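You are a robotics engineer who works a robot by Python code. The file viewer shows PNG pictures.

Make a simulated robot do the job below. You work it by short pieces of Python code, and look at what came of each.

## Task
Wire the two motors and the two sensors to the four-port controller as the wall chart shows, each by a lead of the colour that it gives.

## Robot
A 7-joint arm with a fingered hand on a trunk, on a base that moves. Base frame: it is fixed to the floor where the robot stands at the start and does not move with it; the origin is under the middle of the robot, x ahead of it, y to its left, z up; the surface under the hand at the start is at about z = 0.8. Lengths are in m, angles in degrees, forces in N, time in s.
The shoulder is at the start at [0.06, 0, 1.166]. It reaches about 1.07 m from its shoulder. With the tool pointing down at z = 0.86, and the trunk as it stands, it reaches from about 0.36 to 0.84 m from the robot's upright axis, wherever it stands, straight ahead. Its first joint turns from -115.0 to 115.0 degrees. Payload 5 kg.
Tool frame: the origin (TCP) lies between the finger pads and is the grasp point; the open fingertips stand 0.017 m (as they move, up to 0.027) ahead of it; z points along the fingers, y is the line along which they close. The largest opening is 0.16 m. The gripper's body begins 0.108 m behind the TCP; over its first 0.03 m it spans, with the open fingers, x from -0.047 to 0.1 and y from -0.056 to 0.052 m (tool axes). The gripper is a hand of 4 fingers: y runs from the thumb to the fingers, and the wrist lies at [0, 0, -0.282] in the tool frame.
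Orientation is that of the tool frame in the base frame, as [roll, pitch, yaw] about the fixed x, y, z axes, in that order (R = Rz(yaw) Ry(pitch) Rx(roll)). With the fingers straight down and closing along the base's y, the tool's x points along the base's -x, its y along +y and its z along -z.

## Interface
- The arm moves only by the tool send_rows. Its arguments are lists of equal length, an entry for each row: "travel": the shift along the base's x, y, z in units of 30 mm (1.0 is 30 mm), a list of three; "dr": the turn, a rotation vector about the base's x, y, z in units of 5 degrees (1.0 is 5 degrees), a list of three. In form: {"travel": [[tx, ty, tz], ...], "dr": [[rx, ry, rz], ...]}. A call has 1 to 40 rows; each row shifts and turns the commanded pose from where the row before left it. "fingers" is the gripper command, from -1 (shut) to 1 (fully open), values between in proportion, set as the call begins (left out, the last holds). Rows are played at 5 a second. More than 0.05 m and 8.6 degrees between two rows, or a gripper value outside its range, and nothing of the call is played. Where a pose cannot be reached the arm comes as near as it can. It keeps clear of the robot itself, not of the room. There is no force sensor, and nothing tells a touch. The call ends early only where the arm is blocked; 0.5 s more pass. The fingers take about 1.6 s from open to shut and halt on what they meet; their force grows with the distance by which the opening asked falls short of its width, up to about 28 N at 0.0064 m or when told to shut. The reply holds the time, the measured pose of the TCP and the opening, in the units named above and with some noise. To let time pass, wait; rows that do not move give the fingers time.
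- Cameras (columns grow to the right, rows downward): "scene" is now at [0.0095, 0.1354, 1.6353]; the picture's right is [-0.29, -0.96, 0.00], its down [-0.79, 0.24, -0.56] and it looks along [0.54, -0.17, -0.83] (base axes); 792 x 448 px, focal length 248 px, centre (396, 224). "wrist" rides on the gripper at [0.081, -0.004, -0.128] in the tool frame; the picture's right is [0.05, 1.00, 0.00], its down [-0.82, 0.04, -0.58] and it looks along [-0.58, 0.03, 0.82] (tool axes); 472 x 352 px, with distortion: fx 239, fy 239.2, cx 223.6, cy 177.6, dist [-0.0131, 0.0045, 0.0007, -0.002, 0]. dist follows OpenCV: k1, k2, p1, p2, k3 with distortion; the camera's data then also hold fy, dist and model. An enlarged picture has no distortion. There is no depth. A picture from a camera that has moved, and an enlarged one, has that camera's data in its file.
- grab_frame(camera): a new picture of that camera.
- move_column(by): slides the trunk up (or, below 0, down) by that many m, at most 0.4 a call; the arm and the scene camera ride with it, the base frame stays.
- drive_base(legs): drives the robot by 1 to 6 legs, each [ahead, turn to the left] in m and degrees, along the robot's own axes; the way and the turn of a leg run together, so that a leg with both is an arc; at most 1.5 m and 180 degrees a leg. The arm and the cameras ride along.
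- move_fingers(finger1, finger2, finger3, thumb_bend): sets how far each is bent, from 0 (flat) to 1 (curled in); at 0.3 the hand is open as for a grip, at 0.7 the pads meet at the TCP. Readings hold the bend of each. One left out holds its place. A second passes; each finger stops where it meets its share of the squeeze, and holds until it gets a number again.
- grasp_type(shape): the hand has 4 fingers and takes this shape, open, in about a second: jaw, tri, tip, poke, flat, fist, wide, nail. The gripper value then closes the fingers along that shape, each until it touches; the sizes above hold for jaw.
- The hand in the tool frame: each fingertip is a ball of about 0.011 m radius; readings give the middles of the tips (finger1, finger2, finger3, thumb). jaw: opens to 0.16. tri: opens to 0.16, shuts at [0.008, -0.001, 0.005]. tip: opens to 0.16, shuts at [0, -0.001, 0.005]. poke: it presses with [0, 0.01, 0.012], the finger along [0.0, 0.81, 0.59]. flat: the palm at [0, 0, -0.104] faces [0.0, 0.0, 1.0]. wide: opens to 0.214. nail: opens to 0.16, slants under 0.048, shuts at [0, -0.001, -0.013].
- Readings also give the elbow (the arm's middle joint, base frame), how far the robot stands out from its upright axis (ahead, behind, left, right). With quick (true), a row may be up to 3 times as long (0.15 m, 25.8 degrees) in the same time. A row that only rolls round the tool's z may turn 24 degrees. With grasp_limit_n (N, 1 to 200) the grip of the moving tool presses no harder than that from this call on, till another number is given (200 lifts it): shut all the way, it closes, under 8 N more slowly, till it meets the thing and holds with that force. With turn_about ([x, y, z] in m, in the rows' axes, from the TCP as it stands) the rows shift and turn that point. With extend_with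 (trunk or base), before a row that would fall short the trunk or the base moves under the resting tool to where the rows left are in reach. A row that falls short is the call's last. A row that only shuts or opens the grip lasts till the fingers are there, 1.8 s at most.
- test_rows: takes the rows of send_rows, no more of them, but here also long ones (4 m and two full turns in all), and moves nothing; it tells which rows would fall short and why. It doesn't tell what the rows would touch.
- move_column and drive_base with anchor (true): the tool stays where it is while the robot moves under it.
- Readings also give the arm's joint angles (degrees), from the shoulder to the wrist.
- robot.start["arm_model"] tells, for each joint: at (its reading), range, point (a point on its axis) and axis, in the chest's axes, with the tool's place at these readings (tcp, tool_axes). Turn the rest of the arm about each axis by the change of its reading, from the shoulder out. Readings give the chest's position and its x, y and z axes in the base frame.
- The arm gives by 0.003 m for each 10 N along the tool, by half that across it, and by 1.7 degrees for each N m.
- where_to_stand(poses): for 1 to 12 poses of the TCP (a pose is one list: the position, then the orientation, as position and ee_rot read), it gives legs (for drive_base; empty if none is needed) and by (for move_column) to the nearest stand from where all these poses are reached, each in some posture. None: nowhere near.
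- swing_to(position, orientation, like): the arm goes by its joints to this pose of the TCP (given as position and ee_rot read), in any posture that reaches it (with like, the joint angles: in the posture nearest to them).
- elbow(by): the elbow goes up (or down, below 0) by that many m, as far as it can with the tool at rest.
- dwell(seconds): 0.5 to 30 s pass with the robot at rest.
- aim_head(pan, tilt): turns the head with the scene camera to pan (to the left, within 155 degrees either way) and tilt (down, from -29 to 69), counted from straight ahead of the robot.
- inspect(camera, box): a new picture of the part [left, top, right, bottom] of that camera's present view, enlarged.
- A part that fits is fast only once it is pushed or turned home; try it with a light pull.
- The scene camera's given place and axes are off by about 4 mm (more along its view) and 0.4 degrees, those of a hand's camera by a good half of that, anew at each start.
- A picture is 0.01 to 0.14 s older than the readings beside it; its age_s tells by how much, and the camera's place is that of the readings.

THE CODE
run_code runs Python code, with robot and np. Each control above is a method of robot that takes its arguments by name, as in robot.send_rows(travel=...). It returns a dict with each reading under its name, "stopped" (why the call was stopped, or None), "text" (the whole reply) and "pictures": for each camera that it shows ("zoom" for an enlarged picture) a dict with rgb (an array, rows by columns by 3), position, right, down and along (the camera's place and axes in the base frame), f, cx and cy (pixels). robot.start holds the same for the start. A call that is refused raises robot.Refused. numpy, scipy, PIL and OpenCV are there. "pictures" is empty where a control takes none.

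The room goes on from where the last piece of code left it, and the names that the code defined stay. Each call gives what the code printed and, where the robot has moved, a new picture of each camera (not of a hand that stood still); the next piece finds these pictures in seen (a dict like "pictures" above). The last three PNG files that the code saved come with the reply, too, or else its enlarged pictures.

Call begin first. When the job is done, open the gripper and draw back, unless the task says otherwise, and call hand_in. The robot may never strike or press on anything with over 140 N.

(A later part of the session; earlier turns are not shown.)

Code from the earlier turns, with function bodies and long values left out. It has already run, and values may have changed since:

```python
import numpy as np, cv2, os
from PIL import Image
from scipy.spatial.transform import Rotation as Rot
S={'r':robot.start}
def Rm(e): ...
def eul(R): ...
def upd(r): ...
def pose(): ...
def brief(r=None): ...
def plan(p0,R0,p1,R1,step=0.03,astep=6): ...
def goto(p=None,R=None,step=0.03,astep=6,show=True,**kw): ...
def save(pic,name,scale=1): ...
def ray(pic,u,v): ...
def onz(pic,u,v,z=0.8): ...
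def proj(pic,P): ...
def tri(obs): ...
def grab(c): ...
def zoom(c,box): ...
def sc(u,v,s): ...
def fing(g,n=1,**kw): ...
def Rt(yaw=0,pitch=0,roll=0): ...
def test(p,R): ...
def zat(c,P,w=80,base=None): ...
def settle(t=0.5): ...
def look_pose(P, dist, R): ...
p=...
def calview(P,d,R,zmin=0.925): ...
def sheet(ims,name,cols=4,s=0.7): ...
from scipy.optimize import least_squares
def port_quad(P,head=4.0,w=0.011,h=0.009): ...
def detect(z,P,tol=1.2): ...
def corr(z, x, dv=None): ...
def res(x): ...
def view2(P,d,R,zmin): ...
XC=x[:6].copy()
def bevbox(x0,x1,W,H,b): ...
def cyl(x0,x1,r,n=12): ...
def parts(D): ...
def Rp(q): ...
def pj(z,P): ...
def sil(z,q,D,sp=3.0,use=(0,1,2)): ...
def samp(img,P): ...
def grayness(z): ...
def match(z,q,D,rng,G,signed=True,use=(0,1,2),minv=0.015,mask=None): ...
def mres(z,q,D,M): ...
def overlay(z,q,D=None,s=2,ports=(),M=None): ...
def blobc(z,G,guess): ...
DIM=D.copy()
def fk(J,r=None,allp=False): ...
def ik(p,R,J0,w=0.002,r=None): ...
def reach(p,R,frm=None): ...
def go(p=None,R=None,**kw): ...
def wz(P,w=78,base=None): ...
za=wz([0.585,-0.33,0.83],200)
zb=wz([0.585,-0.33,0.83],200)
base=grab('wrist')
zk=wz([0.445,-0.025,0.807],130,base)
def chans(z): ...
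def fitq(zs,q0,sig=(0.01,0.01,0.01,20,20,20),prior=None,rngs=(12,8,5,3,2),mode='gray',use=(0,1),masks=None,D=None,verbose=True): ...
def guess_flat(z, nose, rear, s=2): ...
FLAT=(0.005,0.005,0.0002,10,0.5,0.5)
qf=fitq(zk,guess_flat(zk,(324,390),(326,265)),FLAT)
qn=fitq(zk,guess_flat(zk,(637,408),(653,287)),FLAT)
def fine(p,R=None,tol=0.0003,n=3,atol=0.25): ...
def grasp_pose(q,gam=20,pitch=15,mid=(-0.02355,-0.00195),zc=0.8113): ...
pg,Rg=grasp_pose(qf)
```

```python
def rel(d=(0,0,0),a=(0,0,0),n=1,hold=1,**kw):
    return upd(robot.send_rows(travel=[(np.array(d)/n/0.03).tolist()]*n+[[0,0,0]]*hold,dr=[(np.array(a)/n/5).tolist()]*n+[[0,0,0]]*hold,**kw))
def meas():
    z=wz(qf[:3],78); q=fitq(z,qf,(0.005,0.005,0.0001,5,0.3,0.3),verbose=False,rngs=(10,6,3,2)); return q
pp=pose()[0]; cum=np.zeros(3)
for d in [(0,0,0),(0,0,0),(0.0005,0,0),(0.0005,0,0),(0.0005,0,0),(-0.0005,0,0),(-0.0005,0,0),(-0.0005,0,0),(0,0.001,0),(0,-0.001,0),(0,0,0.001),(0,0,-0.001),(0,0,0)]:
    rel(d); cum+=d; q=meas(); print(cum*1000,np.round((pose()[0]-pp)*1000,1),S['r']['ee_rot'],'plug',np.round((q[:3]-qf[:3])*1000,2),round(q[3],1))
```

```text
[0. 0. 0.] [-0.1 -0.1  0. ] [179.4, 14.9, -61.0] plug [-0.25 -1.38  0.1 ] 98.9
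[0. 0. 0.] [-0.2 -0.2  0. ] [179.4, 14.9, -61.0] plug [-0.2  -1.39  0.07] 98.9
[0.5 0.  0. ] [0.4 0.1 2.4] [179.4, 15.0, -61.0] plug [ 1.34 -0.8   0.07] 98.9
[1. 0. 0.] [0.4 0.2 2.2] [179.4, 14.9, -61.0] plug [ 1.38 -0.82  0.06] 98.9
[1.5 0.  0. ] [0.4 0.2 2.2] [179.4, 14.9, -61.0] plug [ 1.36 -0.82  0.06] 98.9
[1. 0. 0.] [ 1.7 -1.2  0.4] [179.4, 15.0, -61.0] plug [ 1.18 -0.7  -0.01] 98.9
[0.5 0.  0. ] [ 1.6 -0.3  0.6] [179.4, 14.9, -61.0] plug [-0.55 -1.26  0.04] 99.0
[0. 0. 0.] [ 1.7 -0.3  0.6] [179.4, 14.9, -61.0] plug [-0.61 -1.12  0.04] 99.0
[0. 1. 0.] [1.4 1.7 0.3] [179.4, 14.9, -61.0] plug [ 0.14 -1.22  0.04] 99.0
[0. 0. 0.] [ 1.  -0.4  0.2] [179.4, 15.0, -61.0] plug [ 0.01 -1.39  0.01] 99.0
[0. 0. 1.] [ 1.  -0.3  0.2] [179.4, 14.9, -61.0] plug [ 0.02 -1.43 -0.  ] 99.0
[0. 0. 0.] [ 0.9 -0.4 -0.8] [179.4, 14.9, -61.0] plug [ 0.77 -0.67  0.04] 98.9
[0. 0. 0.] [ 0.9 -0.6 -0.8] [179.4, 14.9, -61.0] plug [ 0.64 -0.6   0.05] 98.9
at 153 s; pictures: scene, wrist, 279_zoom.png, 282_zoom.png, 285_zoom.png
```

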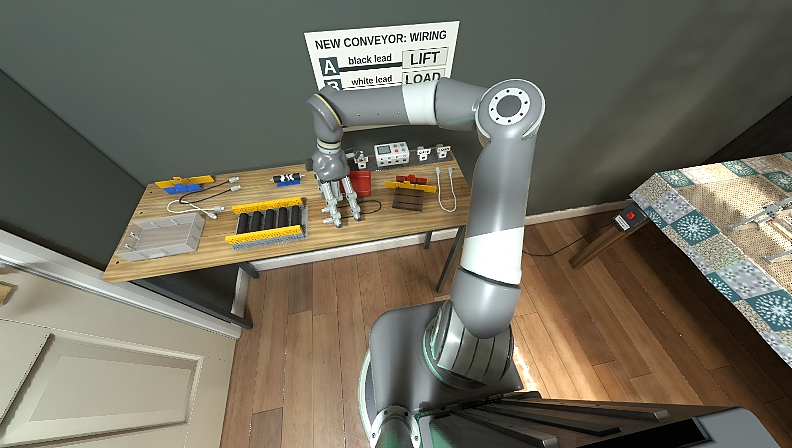

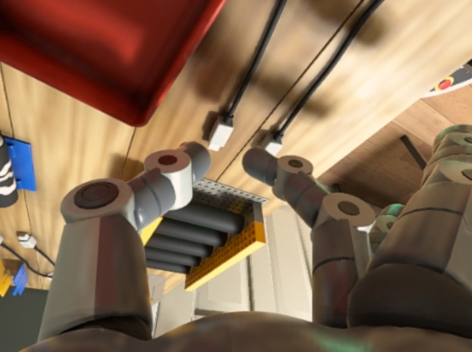

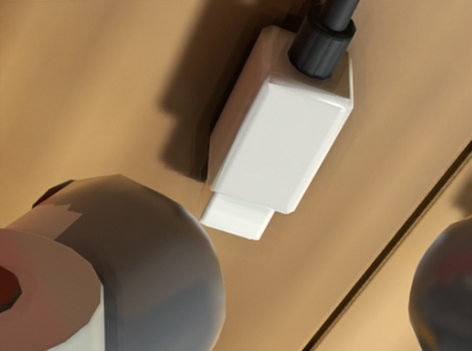

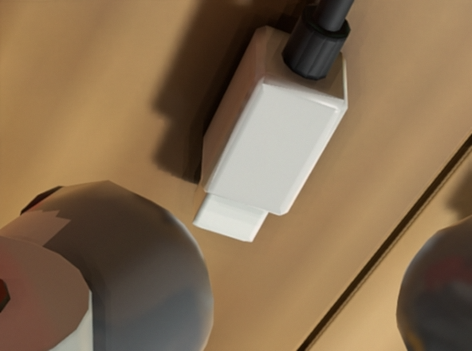

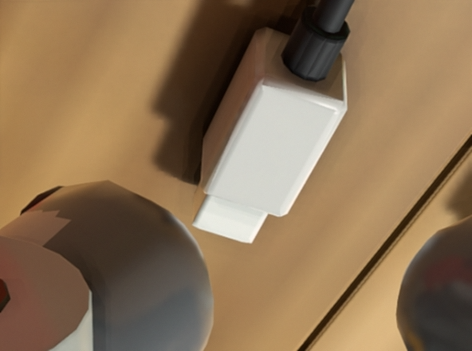

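```python
q=meas(); pg,Rg=grasp_pose(q)
goto(pg+[0,0,0.010],None,step=0.008); rel()
z=wz(qf[:3]+[0,-0.012,0],110); q=fitq(z,q,(0.005,0.005,0.0001,5,0.3,0.3)); pg,Rg=grasp_pose(q); print(pg-pose()[0])
Image.fromarray(overlay(z,q)).save('a.png')
zs=zat('scene',pg,50); save(zs,'b.png',1.2)
```

```text
t 154.7 pos [0.4722, -0.043, 0.8274] rot [179.4, 15.0, -61.0] w 0.0202 stop None J [28.3, 57.0, 76.6, 99.2, -66.6, 77.8, -170.4] elbow [0.3171, -0.4403, 1.188]
q [ 0.468  -0.0203  0.8063] [99.1  0.6 -0.2] n 98 med 0.06 sd [0.07 0.12 0.1 ] [0.2 0.3 0.3]
[ 0.0013 -0.0024 -0.0107]
at 155 s; pictures: scene, wrist, a.png, b.png
```

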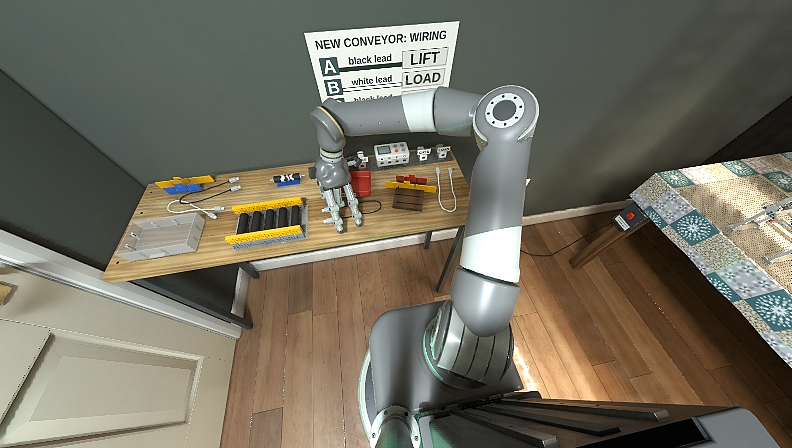

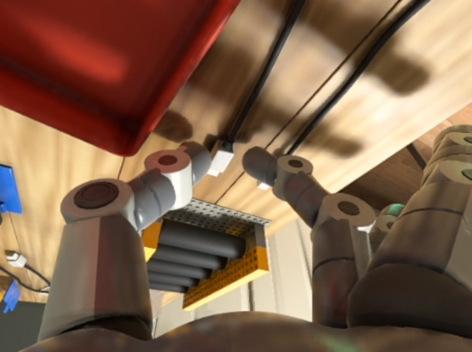

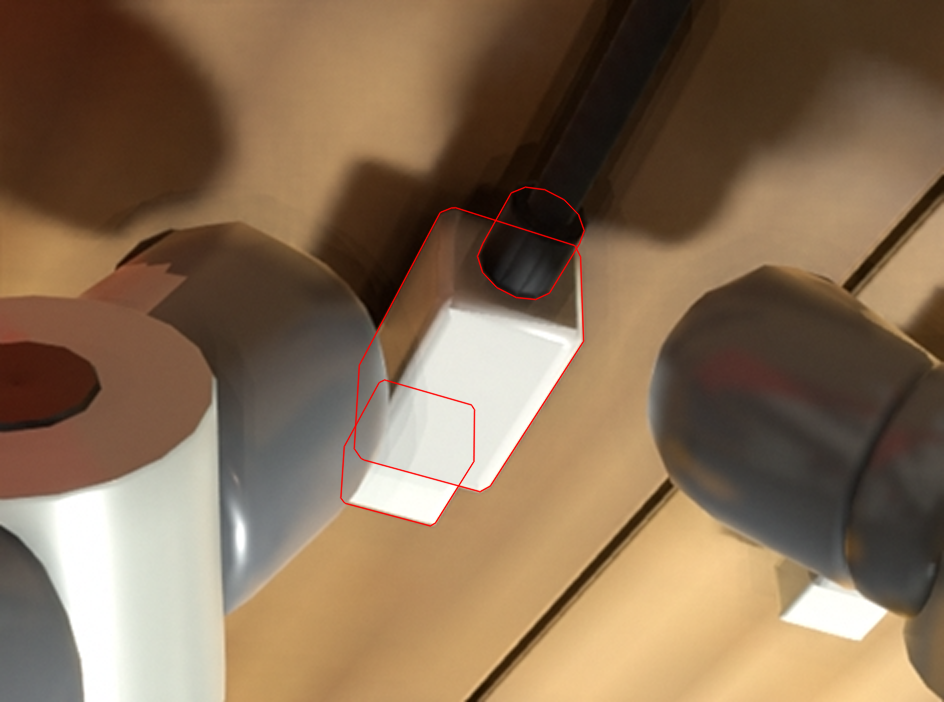

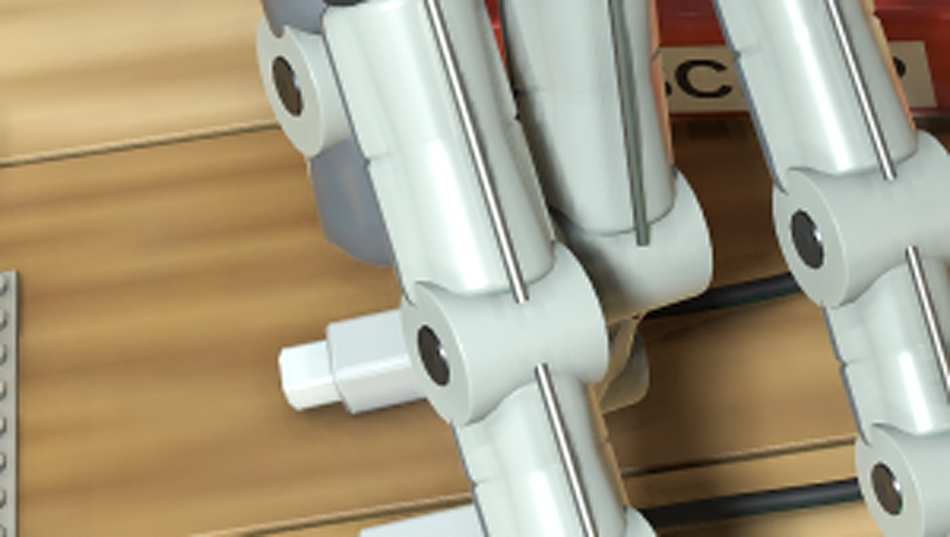

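```python
d=pg-pose()[0]
rel([d[0]*0.7,d[1]*0.7,-0.004]); brief(); 
rel([0,0,-0.004]); brief(); print(S['r']['fingertips'])
rel([0,0,-0.003]); brief(); print(S['r']['fingertips'])
z=wz(qf[:3]+[0,-0.012,0],110); q=fitq(z,q,(0.005,0.005,0.0001,5,0.3,0.3)); pg,Rg=grasp_pose(q); print(pg-pose()[0])
Image.fromarray(overlay(z,q)).save('a.png')
```

```text
t 155.6 pos [0.4724, -0.0454, 0.8227] rot [179.4, 15.0, -61.0] w 0.0202 stop None J [28.4, 57.2, 76.3, 99.4, -66.7, 77.3, -170.5] elbow [0.319, -0.4391, 1.1914]
t 156.1 pos [0.4727, -0.043, 0.8208] rot [179.5, 15.0, -61.0] w 0.0203 stop None J [28.3, 57.4, 76.1, 99.5, -66.8, 77.0, -170.3] elbow [0.321, -0.438, 1.1858]
[[0.0306, 0.126, -0.0152], [0.0003, 0.0207, 0.0058], [-0.0292, 0.123, -0.0117], [0.0001, -0.0235, 0.0037]]
t 156.7 pos [0.4733, -0.0438, 0.8201] rot [179.9, 15.0, -60.8] w 0.0211 stop None J [28.5, 57.4, 76.1, 99.7, -66.9, 76.5, -170.1] elbow [0.3183, -0.4387, 1.1844]
[[0.0306, 0.126, -0.0152], [0.0003, 0.0207, 0.0058], [-0.0292, 0.123, -0.0117], [0.0001, -0.0235, 0.0037]]
q [ 0.4676 -0.0186  0.8063] [99.3  0.9 -0.3] n 94 med 0.21 sd [0.07 0.11 0.1 ] [0.2 0.2 0.3]
[-0.0003  0.0004 -0.0034]
at 157 s; pictures: scene, wrist, a.png
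```

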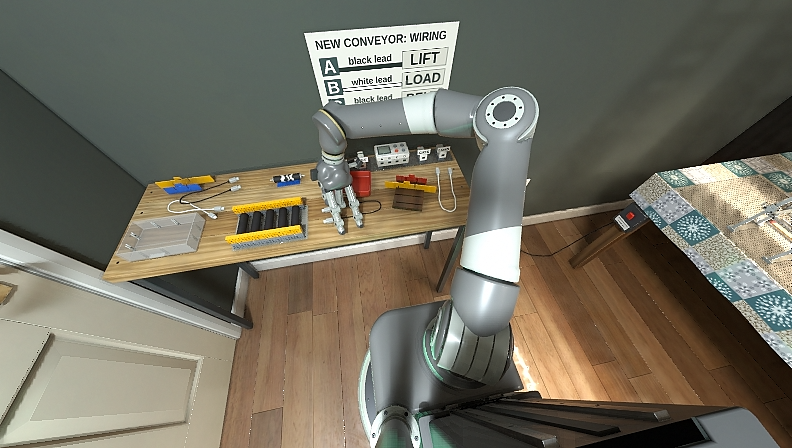

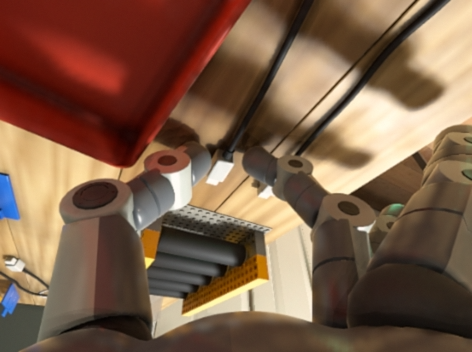

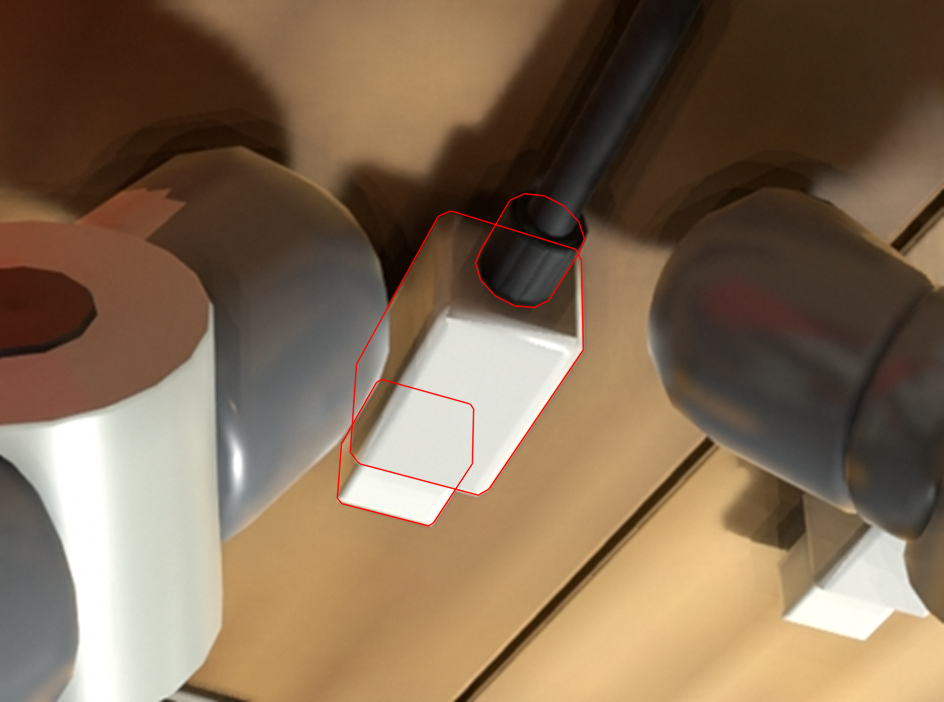

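```python
box=[160,115,290,212]
def st():
    z=corr(zoom('wrist',box),XC); qq=fitq(z,q,(0.005,0.005,0.005,5,0.3,0.3),verbose=False); print(S['r']['position'],S['r']['ee_rot'],S['r']['fingertips'][1],S['r']['fingertips'][3],'plug-tcp',np.round((qq[:3]-pose()[0])*1000,1)); return z
ims=[st()['rgb']]
rel([0,0,-0.002]); ims.append(st()['rgb'])
rel([0,0,0.002]); ims.append(st()['rgb'])
rel([0,0,0.002]); ims.append(st()['rgb'])
sheet(ims,'a.png',2,1.3)
```

```text
[0.4733, -0.0438, 0.8201] [179.9, 15.0, -60.8] [0.0003, 0.0207, 0.0058] [0.0001, -0.0235, 0.0037] plug-tcp [ -5.8  25.2 -13.9]
[0.4735, -0.0438, 0.8199] [-179.9, 14.9, -60.7] [0.0003, 0.0207, 0.0058] [-0.0004, -0.022, 0.0032] plug-tcp [ -5.9  25.3 -13.7]
[0.4734, -0.0438, 0.8201] [180.0, 14.9, -60.8] [0.0003, 0.0207, 0.0058] [0.0003, -0.0231, 0.0038] plug-tcp [ -5.8  25.1 -13.6]
[0.4733, -0.0441, 0.8205] [179.8, 15.0, -60.9] [0.0003, 0.0207, 0.0058] [-0.0004, -0.022, 0.0041] plug-tcp [ -4.9  24.7 -13.4]
at 159 s; pictures: scene, wrist, a.png
```

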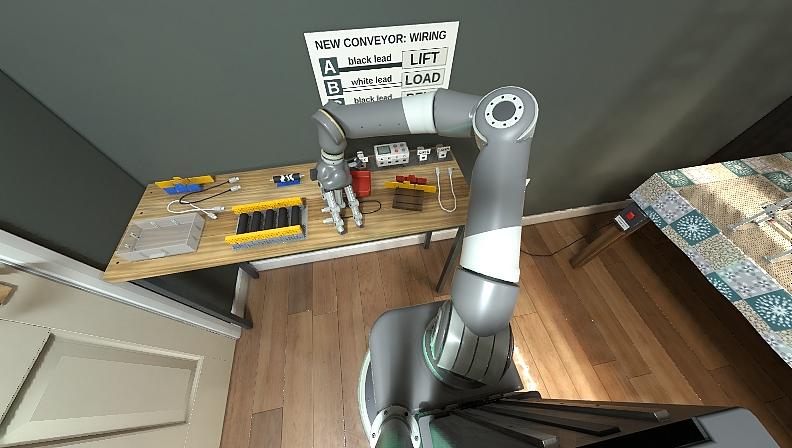

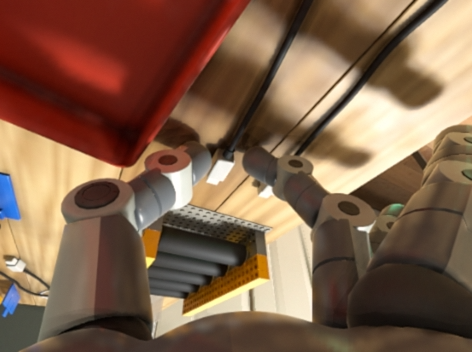

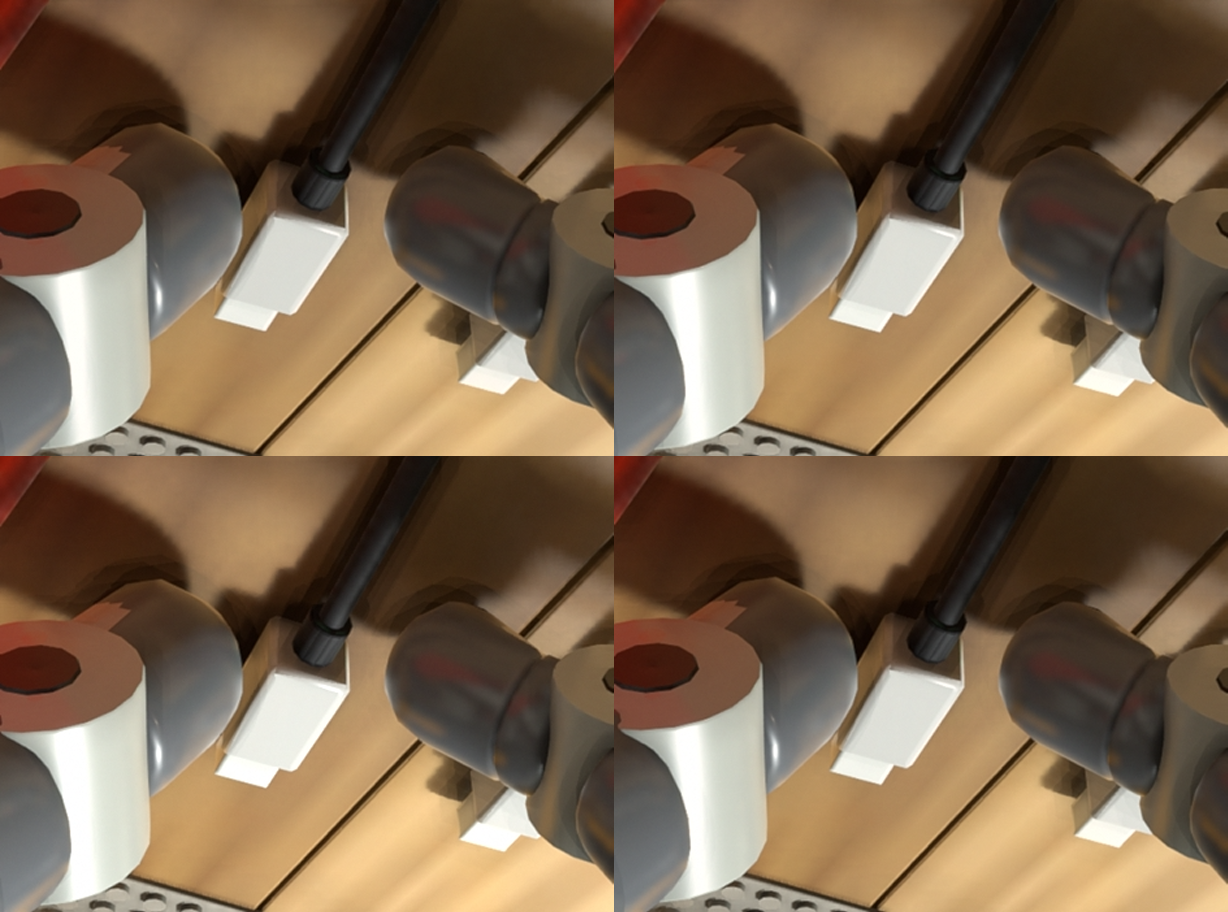

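```python
def intool(q,z):
    R=z['R']; p=R.T@(q[:3]-z['tcp']); return p,R.T@Rp(q)
def fromtool(h,z=None):
    p0,R=(z['tcp'],z['R']) if z is not None else pose()
    return np.r_[p0+R@h[0],Rot.from_matrix(R@h[1]).as_euler('ZYX',degrees=True)]
def wbox(box):
    z=zoom('wrist',box); z['tcp'],z['R']=pose(); z['tips']=np.array(S['r']['fingertips']); return corr(z,XC)
r=fing(-1,2,grasp_limit_n=15)
z1=wbox(box); q1=fitq(z1,q,(0.005,0.005,0.003,10,10,10)); H=intool(q1,z1)
rel([0,0,0.016],n=3); brief(); print(S['r']['fingertips'])
z2=wbox(box); q2=fitq(z2,fromtool(H),(0.005,0.005,0.003,10,10,10))
sheet([overlay(z1,q1),overlay(z2,q2)],'a.png',2,0.8)
```

```text
g -1 w 0.0014 bend [0.06, 0.7, 0.09, 0.69] tips [[0.0303, 0.1196, -0.0101], [-0.0001, 0.009, 0.0058], [-0.0296, 0.1138, -0.0072], [0.0002, -0.0138, 0.0043]]
q [ 0.4705 -0.0199  0.8103] [99.4  2.2 -3.7] n 69 med 0.2 sd [0.36 0.64 0.59] [0.4 0.7 1.1]
t 161.3 pos [0.4746, -0.043, 0.8349] rot [179.4, 15.0, -60.9] w 0.0 stop None J [28.4, 56.3, 76.7, 98.5, -65.9, 78.5, -171.5] elbow [0.3151, -0.4394, 1.1937]
[[0.0298, 0.104, 0.0006], [-0.0002, 0.0054, 0.0047], [-0.0297, 0.1067, -0.002], [-0.0001, -0.0118, 0.0038]]
q [ 0.4735 -0.0206  0.8256] [ 92.8  -1.2 -54.2] n 59 med 0.3 sd [0.68 1.06 1.09] [1.4 2.3 0.7]
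at 161 s; pictures: scene, wrist, a.png
```

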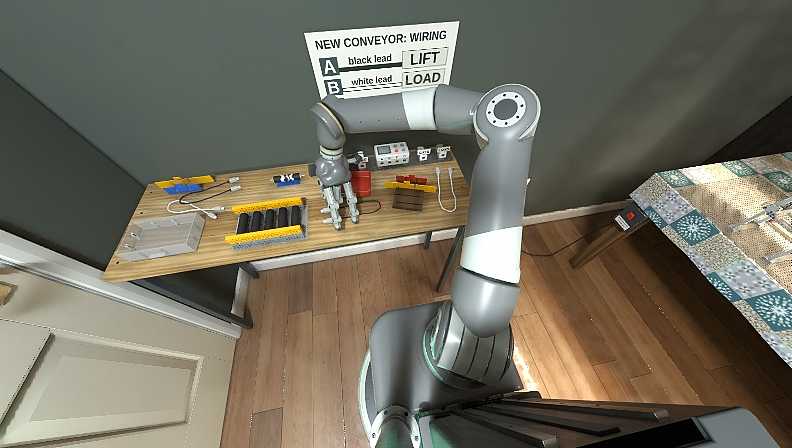

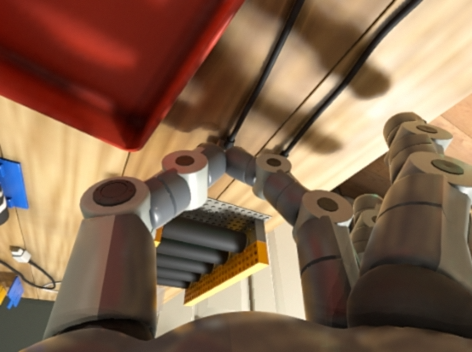

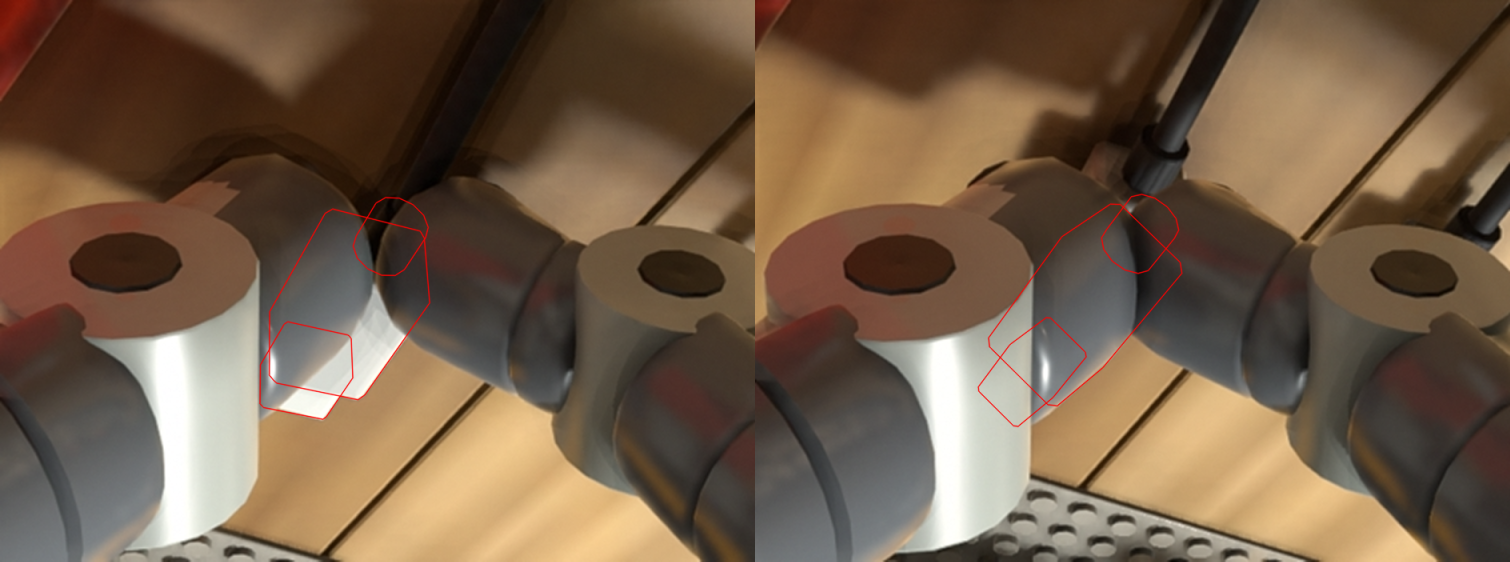

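```python
rel([0,0,0.06],n=4)
fing(-0.7,1)
go([0.46,-0.1,1.0],Rt(60,0))
go([0.45,-0.15,1.15],Rt(6,-28)); settle()
p=grab('scene'); d=p['position']-pose()[0]; print(d/np.linalg.norm(d),pose()[1][:,0])
PROF={}
def prof(nm):
    c=pose()[0]+pose()[1]@np.array([0,0,-0.025]); z=zat('scene',c,100); PROF[nm]=z; return z
fing(-0.82,2); z=prof('tip'); save(z,'a.png',1.6)
upd(robot.grasp_type(shape='nail')); fing(-0.5,1); fing(-0.82,2); z=prof('nail'); save(z,'b.png',1.6)
```

```text
g -0.7 w 0.0237 bend [0.03, 0.64, 0.01, 0.65] tips [[0.0302, 0.1212, -0.0116], [-0.0005, 0.0219, 0.0062], [-0.0298, 0.1257, -0.0151], [0.0002, -0.0238, 0.0041]]
t 166.5 pos [0.4583, -0.0996, 1.0003] rot [-179.5, -0.1, -120.2] w 0.0233 stop None J [33.7, 37.2, 85.5, 93.9, -69.2, 101.3, -123.1] elbow [0.229, -0.4212, 1.293]
Traceback (most recent call last):
  File "code33", line 5, in <module>
    go([0.45,-0.15,1.15],Rt(6,-28)); settle()
    ~~^^^^^^^^^^^^^^^^^^^^^^^^^^^^^
  File "code23", line 26, in go
    if 'every row is in reach' not in t: raise RuntimeError(t[:700])
                                         ^^^^^^^^^^^^^^^^^^^^^^^^^^^
RuntimeError: would fall short: row 7, 8 (row 7: joint 6 at its end (1 is at the shoulder); short by 0.006 m and 2.0 degrees; the last pose is in reach with the trunk moved by 0.05 m; with extend_with the robot looks for a place from which the rows are in reach)
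fingertips at the last pose, as now bent (base frame): [[0.417, -0.034, 1.172], [0.446, -0.128, 1.145], [0.471, -0.021, 1.15], [0.452, -0.173, 1.146]]
at 166 s; pictures: scene, wrist
```

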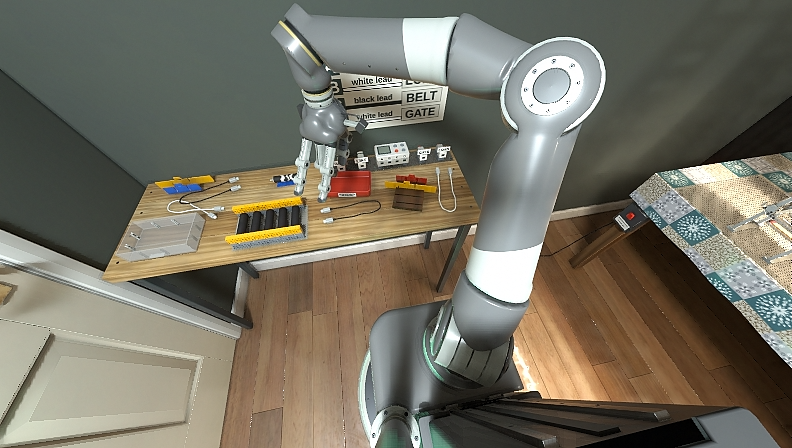

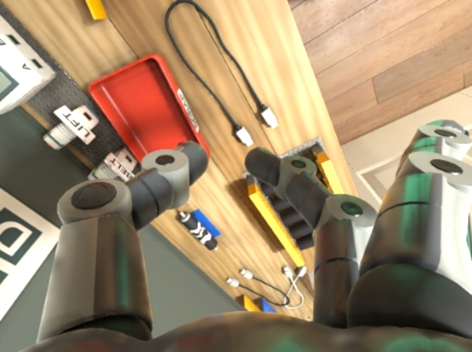

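```python
go([0.45,-0.15,1.14],Rt(6,-18)); settle()
p=grab('scene'); d=p['position']-pose()[0]; print(d/np.linalg.norm(d),pose()[1][:,0])
PROF={}
def prof(nm):
    c=pose()[0]+pose()[1]@np.array([0,0,-0.02]); z=zat('scene',c,90); PROF[nm]=z; return z
fing(-0.82,2); z=prof('tip'); save(z,'a.png',1.6)
upd(robot.grasp_type(shape='nail')); fing(-0.5,1); fing(-0.82,2); z=prof('nail'); save(z,'b.png',1.6)
print(z['f'],np.linalg.norm(d))
```

```text
t 169.0 pos [0.4503, -0.1491, 1.1389] rot [180.0, -17.8, -174.0] w 0.0234 stop None J [17.7, 30.3, 59.5, 63.2, -79.8, 152.0, -120.1] elbow [0.2183, -0.355, 1.3097]
[-0.8441 -0.0713  0.5315] [-0.9467 -0.1012  0.3057]
g -0.82 w 0.0124 bend [0.03, 0.68, 0.01, 0.67] tips [[0.0304, 0.121, -0.0119], [0.0003, 0.015, 0.0066], [-0.0298, 0.1257, -0.0151], [-0.0002, -0.0179, 0.0037]]
g -0.5 w 0.0394 bend [0.02, 0.65, 0.01, 0.5] tips [[0.0303, 0.1242, -0.0144], [-0.0001, 0.0304, -0.0123], [-0.0308, 0.1238, -0.0131], [-0.0004, -0.0328, -0.0145]]
g -0.82 w 0.0144 bend [0.03, 0.72, 0.01, 0.57] tips [[0.0305, 0.1226, -0.012], [-0.0002, 0.0167, -0.0118], [-0.03, 0.1246, -0.015], [0.0, -0.0211, -0.0138]]
2176.8 0.594744457729536
at 177 s; pictures: scene, wrist, a.png, b.png
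```

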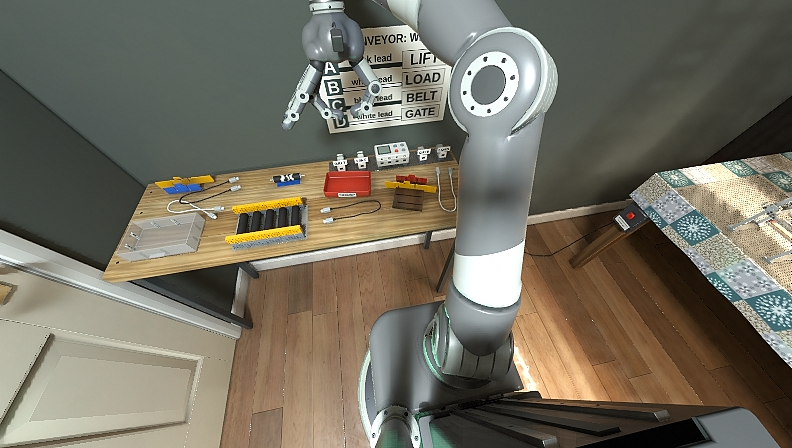

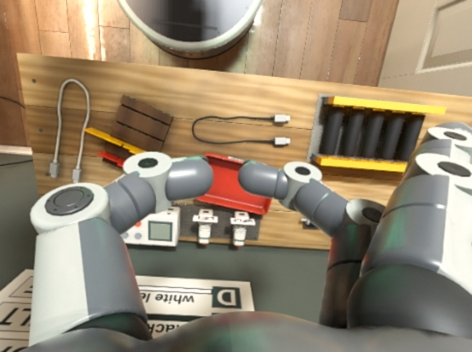

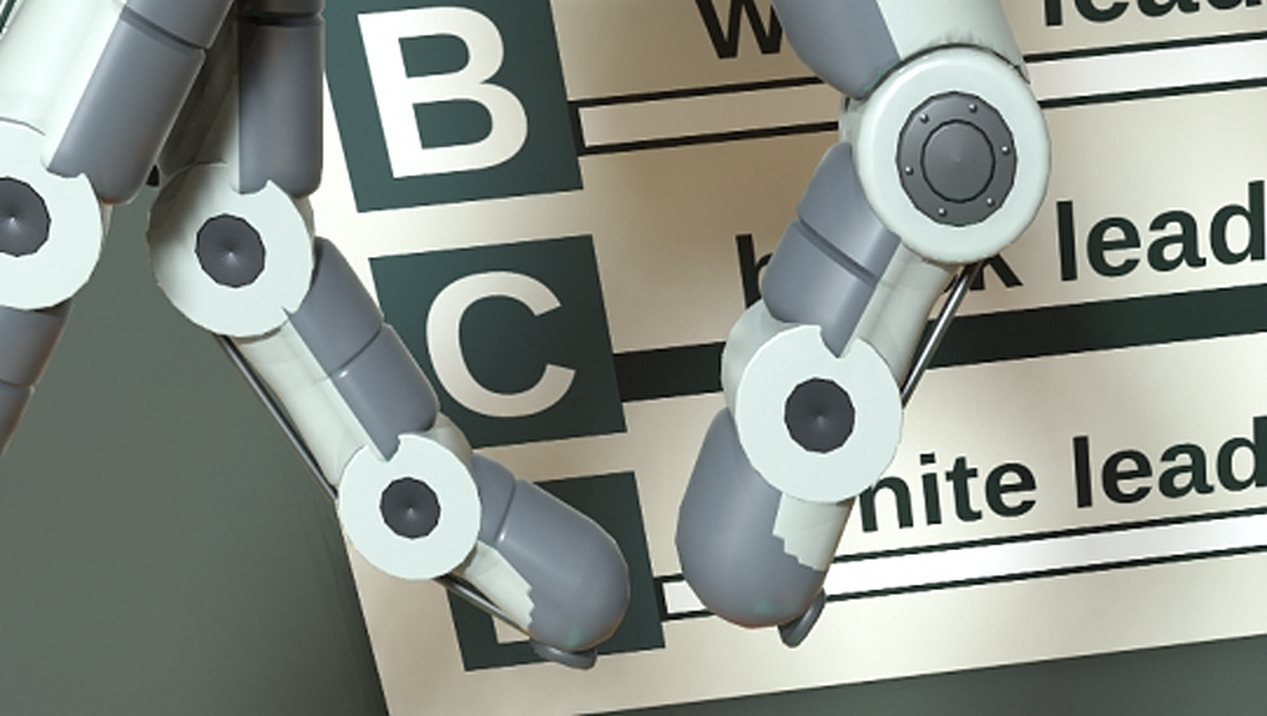

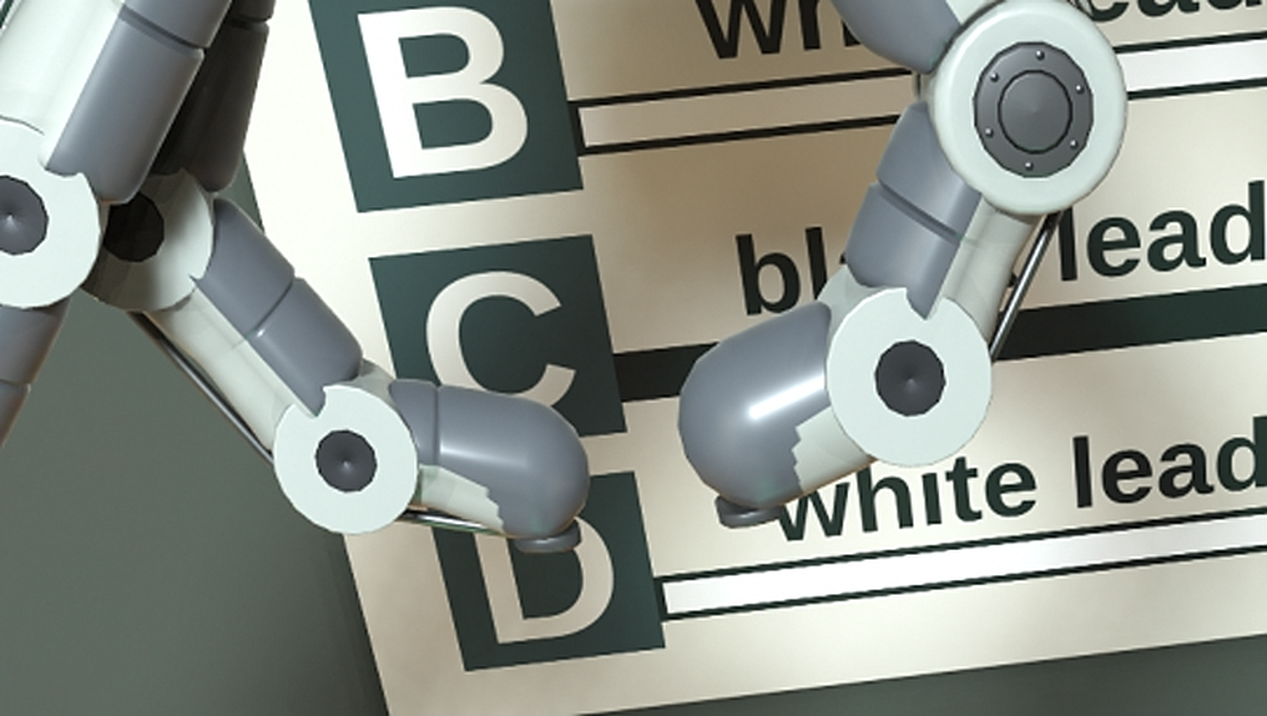

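```python
go([0.46,-0.08,0.98],Rt(60,0))
fing(-0.68,1)
go([0.468,-0.04,0.86],Rt(99,0)); rel()
z=wz(qf[:3],90); q=fitq(z,qf,FLAT,rngs=(25,12,8,5,3,2))
Image.fromarray(overlay(z,q)).save('a.png')
```

```text
t 179.0 pos [0.4598, -0.0801, 0.9788] rot [179.7, -0.2, -120.0] w 0.0145 stop None J [29.7, 39.4, 82.9, 93.8, -69.7, 99.4, -120.5] elbow [0.2444, -0.4108, 1.2828]
g -0.68 w 0.0244 bend [0.01, 0.69, 0.01, 0.54] tips [[0.0299, 0.1258, -0.015], [0.0, 0.023, -0.012], [-0.03, 0.1246, -0.015], [0.0001, -0.0252, -0.0137]]
t 181.7 pos [0.468, -0.0379, 0.8626] rot [179.9, -0.1, -81.2] w 0.0244 stop None J [21.0, 51.4, 77.4, 97.9, -78.4, 89.7, -145.0] elbow [0.3088, -0.3926, 1.2197]
q [ 0.4661 -0.0163  0.8065] [99.8  0.2  0.3] n 139 med 0.28 sd [0.04 0.11 0.18] [0.1 0.4 0.3]
at 182 s; pictures: scene, wrist, a.png
```

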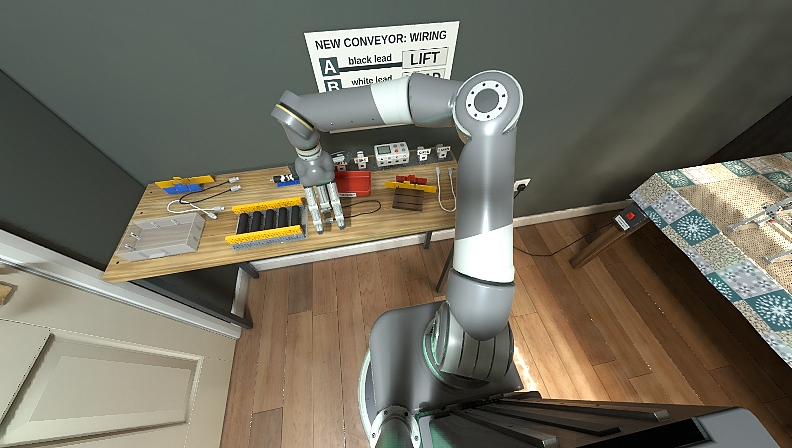

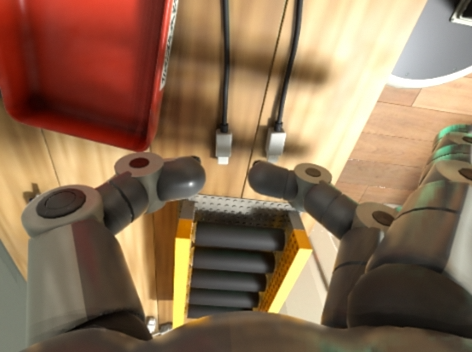

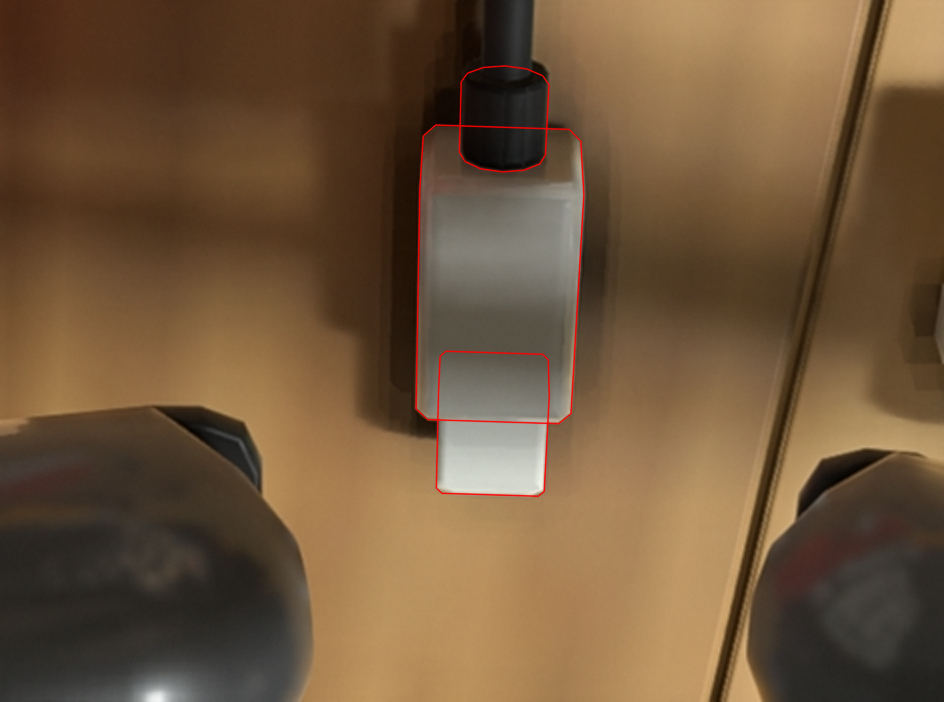

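```python
rel([0,0,0.02],n=2)
upd(robot.grasp_type(shape='tip')); fing(-0.5,1); fing(-0.72,1)
def locate(q,w=100,rngs=(20,12,8,5,3,2),sig=FLAT,**kw):
    z=wz(q[:3]+Rp(q)@np.array([-0.01,0,0]),w); q0=np.array(q); q0[2]=0.8063; q0[4]=0; q0[5]=round(q0[5]/90)*90
    return z,fitq(z,q0,sig,rngs=rngs,**kw)
def approach(q,zc=0.8148,**kw):
    pg,Rg=grasp_pose(q,zc=zc,**kw)
    go(pg+[0,0,0.03],Rg,show=False); rel()
    z,q=locate(q); pg,Rg=grasp_pose(q,zc=zc,**kw); d=pg-pose()[0]
    rel([d[0],d[1],d[2]+0.010],n=3)
    z,q=locate(q); pg,Rg=grasp_pose(q,zc=zc,**kw); d=pg-pose()[0]; print('left',d*1000)
    rel([d[0]*0.7,d[1]*0.7,d[2]-0.001],n=3); brief()
    z,q=locate(q); pg,Rg=grasp_pose(q,zc=zc,**kw); d=pg-pose()[0]; print('left',d*1000)
    return z,q
z0,q=approach(q,gam=0,pitch=20,mid=(-0.013,0))
r=fing(-1,2,grasp_limit_n=5); brief()
z1=wbox(box); q1=fitq(z1,q,(0.002,0.002,0.001,5,5,5)); H=intool(q1,z1)
rel([0,0,0.016],n=3); brief(); print(S['r']['fingertips'])
z2=wbox(box)
sheet([overlay(z0,q),overlay(z1,q1),overlay(z2,fromtool(H))],'a.png',2,0.7)
```

```text
g -0.5 w 0.0389 bend [0.04, 0.61, 0.03, 0.6] tips [[0.0299, 0.12, -0.0114], [-0.0008, 0.0283, 0.0054], [-0.0301, 0.1246, -0.0154], [0.0003, -0.0324, 0.0044]]
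g -0.72 w 0.0199 bend [0.05, 0.69, 0.04, 0.65] tips [[0.0303, 0.1196, -0.0101], [0.0003, 0.0146, 0.0038], [-0.0306, 0.1219, -0.0128], [0.0005, -0.0215, 0.0029]]
q [ 0.465  -0.0163  0.8064] [99.8  0.9  0.3] n 124 med 0.28 sd [0.06 0.18 0.17] [0.1 0.3 0.3]
q [ 0.4658 -0.0174  0.8061] [99.7  1.2  0.1] n 128 med 0.23 sd [0.06 0.19 0.15] [0.1 0.3 0.3]
left [ 0.5902 -2.2493 -8.3377]
t 191.8 pos [0.4678, -0.0328, 0.8205] rot [-179.6, 20.0, -79.9] w 0.0232 stop None J [34.9, 64.3, 84.7, 106.8, -75.8, 71.5, -142.2] elbow [0.3216, -0.4859, 1.1502]
q [ 0.464  -0.0162  0.8064] [99.9  1.1  0.2] n 124 med 0.26 sd [0.06 0.2  0.15] [0.1 0.3 0.3]
left [-2.4018  1.7211 -0.4377]
g -1 w 0.0079 bend [0.16, 0.68, 0.17, 0.68] tips [[0.0298, 0.1079, -0.002], [-0.0004, 0.0146, 0.0064], [-0.0297, 0.1081, -0.0019], [-0.0004, -0.0161, 0.0035]]
t 193.5 pos [0.4674, -0.0328, 0.8205] rot [-179.5, 20.0, -79.9] w 0.0079 stop None J [34.9, 64.3, 84.7, 106.9, -75.8, 71.4, -142.2] elbow [0.3216, -0.4859, 1.1502]
q [ 0.462  -0.017   0.8067] [99.7  1.8  1. ] n 74 med 0.27 sd [0.16 0.57 0.45] [0.3 0.5 0.6]
t 194.8 pos [0.4669, -0.0345, 0.8368] rot [-179.6, 20.0, -79.9] w 0.0 stop None J [35.2, 63.1, 85.9, 106.3, -74.7, 72.8, -143.1] elbow [0.3186, -0.4829, 1.1564]
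[[0.0298, 0.1246, -0.0143], [0.0004, 0.0093, 0.0061], [-0.0308, 0.1238, -0.0141], [0.0, -0.0108, 0.0041]]
at 195 s; pictures: scene, wrist, a.png
```

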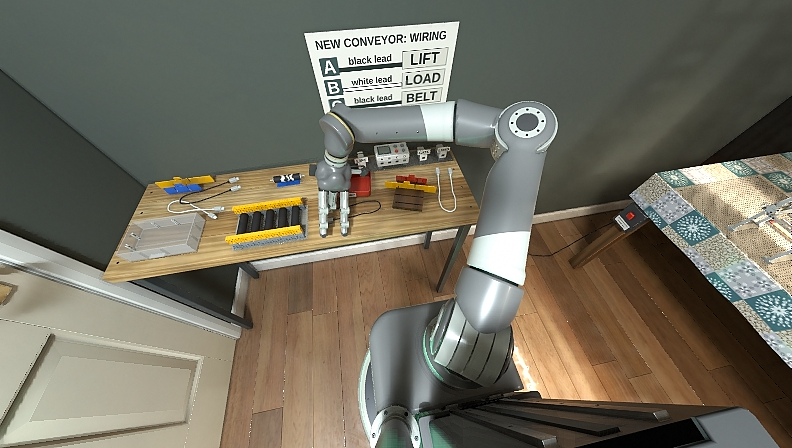

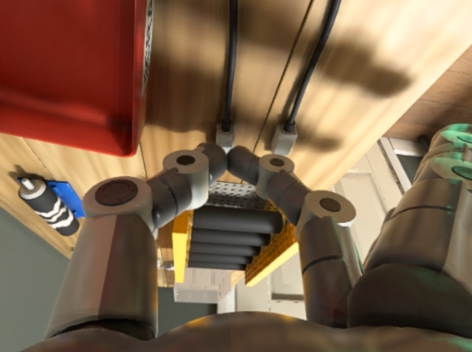

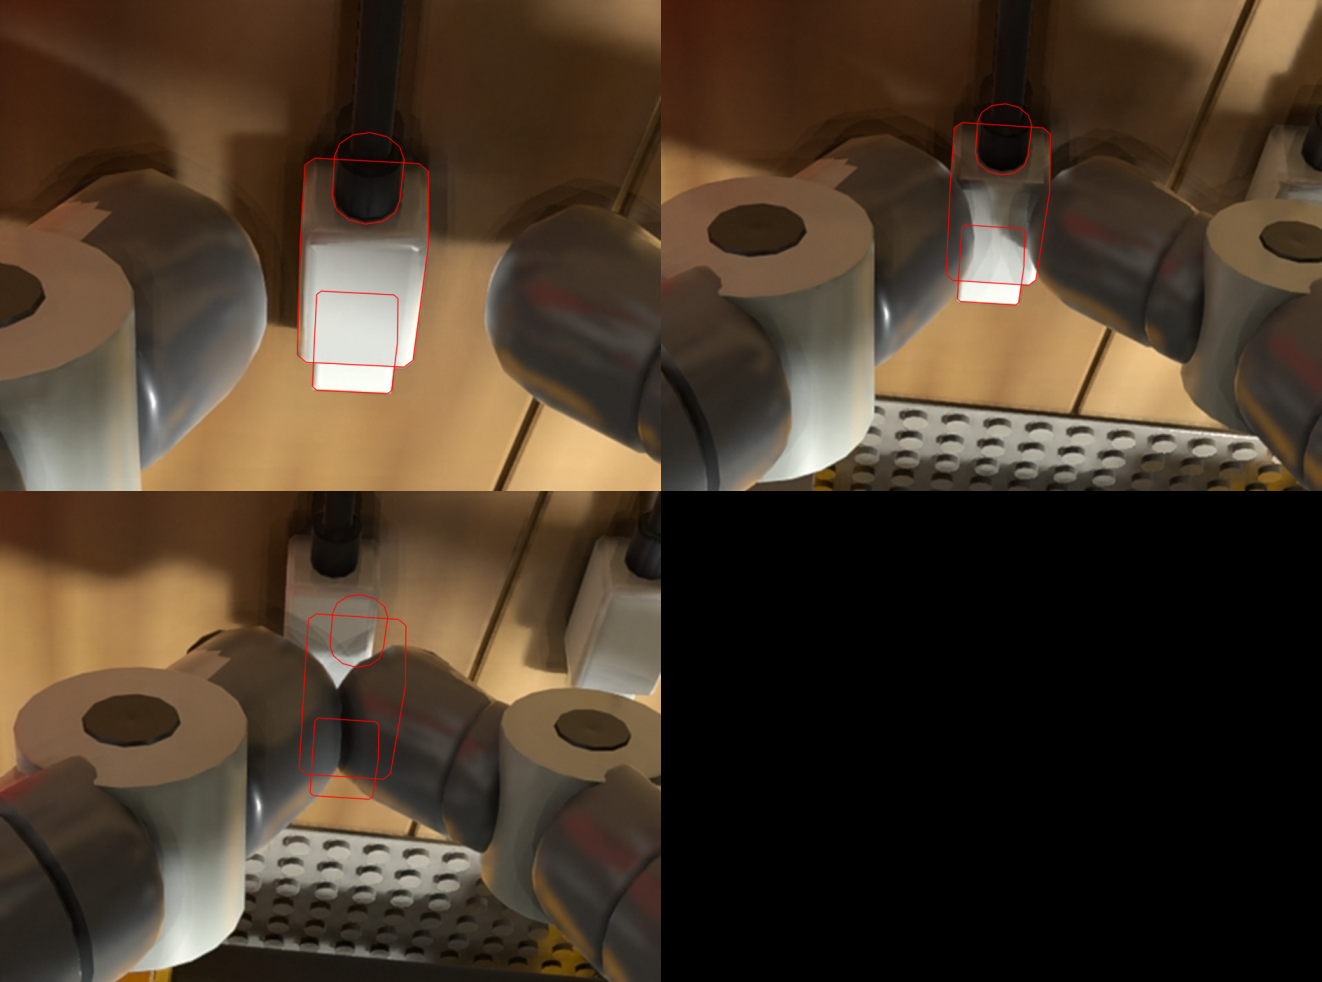

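```python
rel([0,0,0.02],n=2); fing(-0.72,1)
go([0.43,-0.05,0.86],Rt(99,5)); rel()
z,qn=locate(qn)
z0,qn=approach(qn,zc=0.8165,gam=0,pitch=5,mid=(-0.011,0))
r=fing(-0.87,2,grasp_limit_n=2); brief()
rel([-0.040,-0.006,0],n=8); brief()
fing(-0.72,1); rel([0,0,0.04],n=3)
```

```text
g -0.72 w 0.0224 bend [0.01, 0.65, 0.01, 0.64] tips [[0.0301, 0.1257, -0.0161], [0.0003, 0.021, 0.0061], [-0.0298, 0.1244, -0.0143], [0.0, -0.0237, 0.0033]]
t 198.0 pos [0.4296, -0.0502, 0.8581] rot [-179.9, 5.1, -81.4] w 0.0226 stop None J [30.0, 52.0, 84.3, 107.9, -76.1, 83.0, -139.2] elbow [0.2949, -0.4383, 1.2199]
q [ 0.4221 -0.0265  0.8063] [98.8  0.2 -0.4] n 124 med 0.22 sd [0.04 0.13 0.18] [0.2 0.4 0.3]
q [ 0.4215 -0.0272  0.8062] [99.   0.4  0.1] n 135 med 0.2 sd [0.05 0.13 0.18] [0.1 0.4 0.3]
q [ 0.4216 -0.0257  0.8064] [99.   0.6  0.1] n 146 med 0.26 sd [0.05 0.12 0.16] [0.1 0.3 0.3]
left [-2.4236  1.5361 -9.0213]
t 201.6 pos [0.4231, -0.0372, 0.8208] rot [-179.8, 5.2, -81.3] w 0.0226 stop None J [27.0, 54.8, 81.1, 109.7, -78.7, 79.0, -134.1] elbow [0.3134, -0.4257, 1.2037]
q [ 0.4219 -0.0255  0.8063] [99.   0.8  0.1] n 151 med 0.25 sd [0.05 0.12 0.15] [0.1 0.3 0.3]
left [-0.6276  0.2006  1.2787]
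g -0.87 w 0.0108 bend [0.08, 0.68, 0.05, 0.67] tips [[0.0297, 0.1178, -0.009], [-0.0002, 0.0142, 0.006], [-0.0298, 0.1201, -0.011], [-0.0007, -0.0191, 0.0041]]
t 202.9 pos [0.4231, -0.0374, 0.821] rot [-179.8, 5.2, -81.3] w 0.0108 stop None J [27.0, 54.8, 81.1, 109.7, -78.7, 79.0, -134.1] elbow [0.3134, -0.4257, 1.2037]
t 205.0 pos [0.3831, -0.0453, 0.8199] rot [-179.7, 5.3, -81.2] w 0.0111 stop None J [30.0, 53.5, 84.5, 116.7, -78.5, 77.0, -128.8] elbow [0.3029, -0.44, 1.2151]
g -0.72 w 0.0235 bend [0.09, 0.66, 0.05, 0.63] tips [[0.0303, 0.1156, -0.0079], [-0.0001, 0.0189, 0.0046], [-0.0298, 0.1201, -0.011], [-0.0003, -0.0252, 0.004]]
at 207 s; pictures: scene, wrist, 374_zoom.png, 377_zoom.png, 380_zoom.png
```

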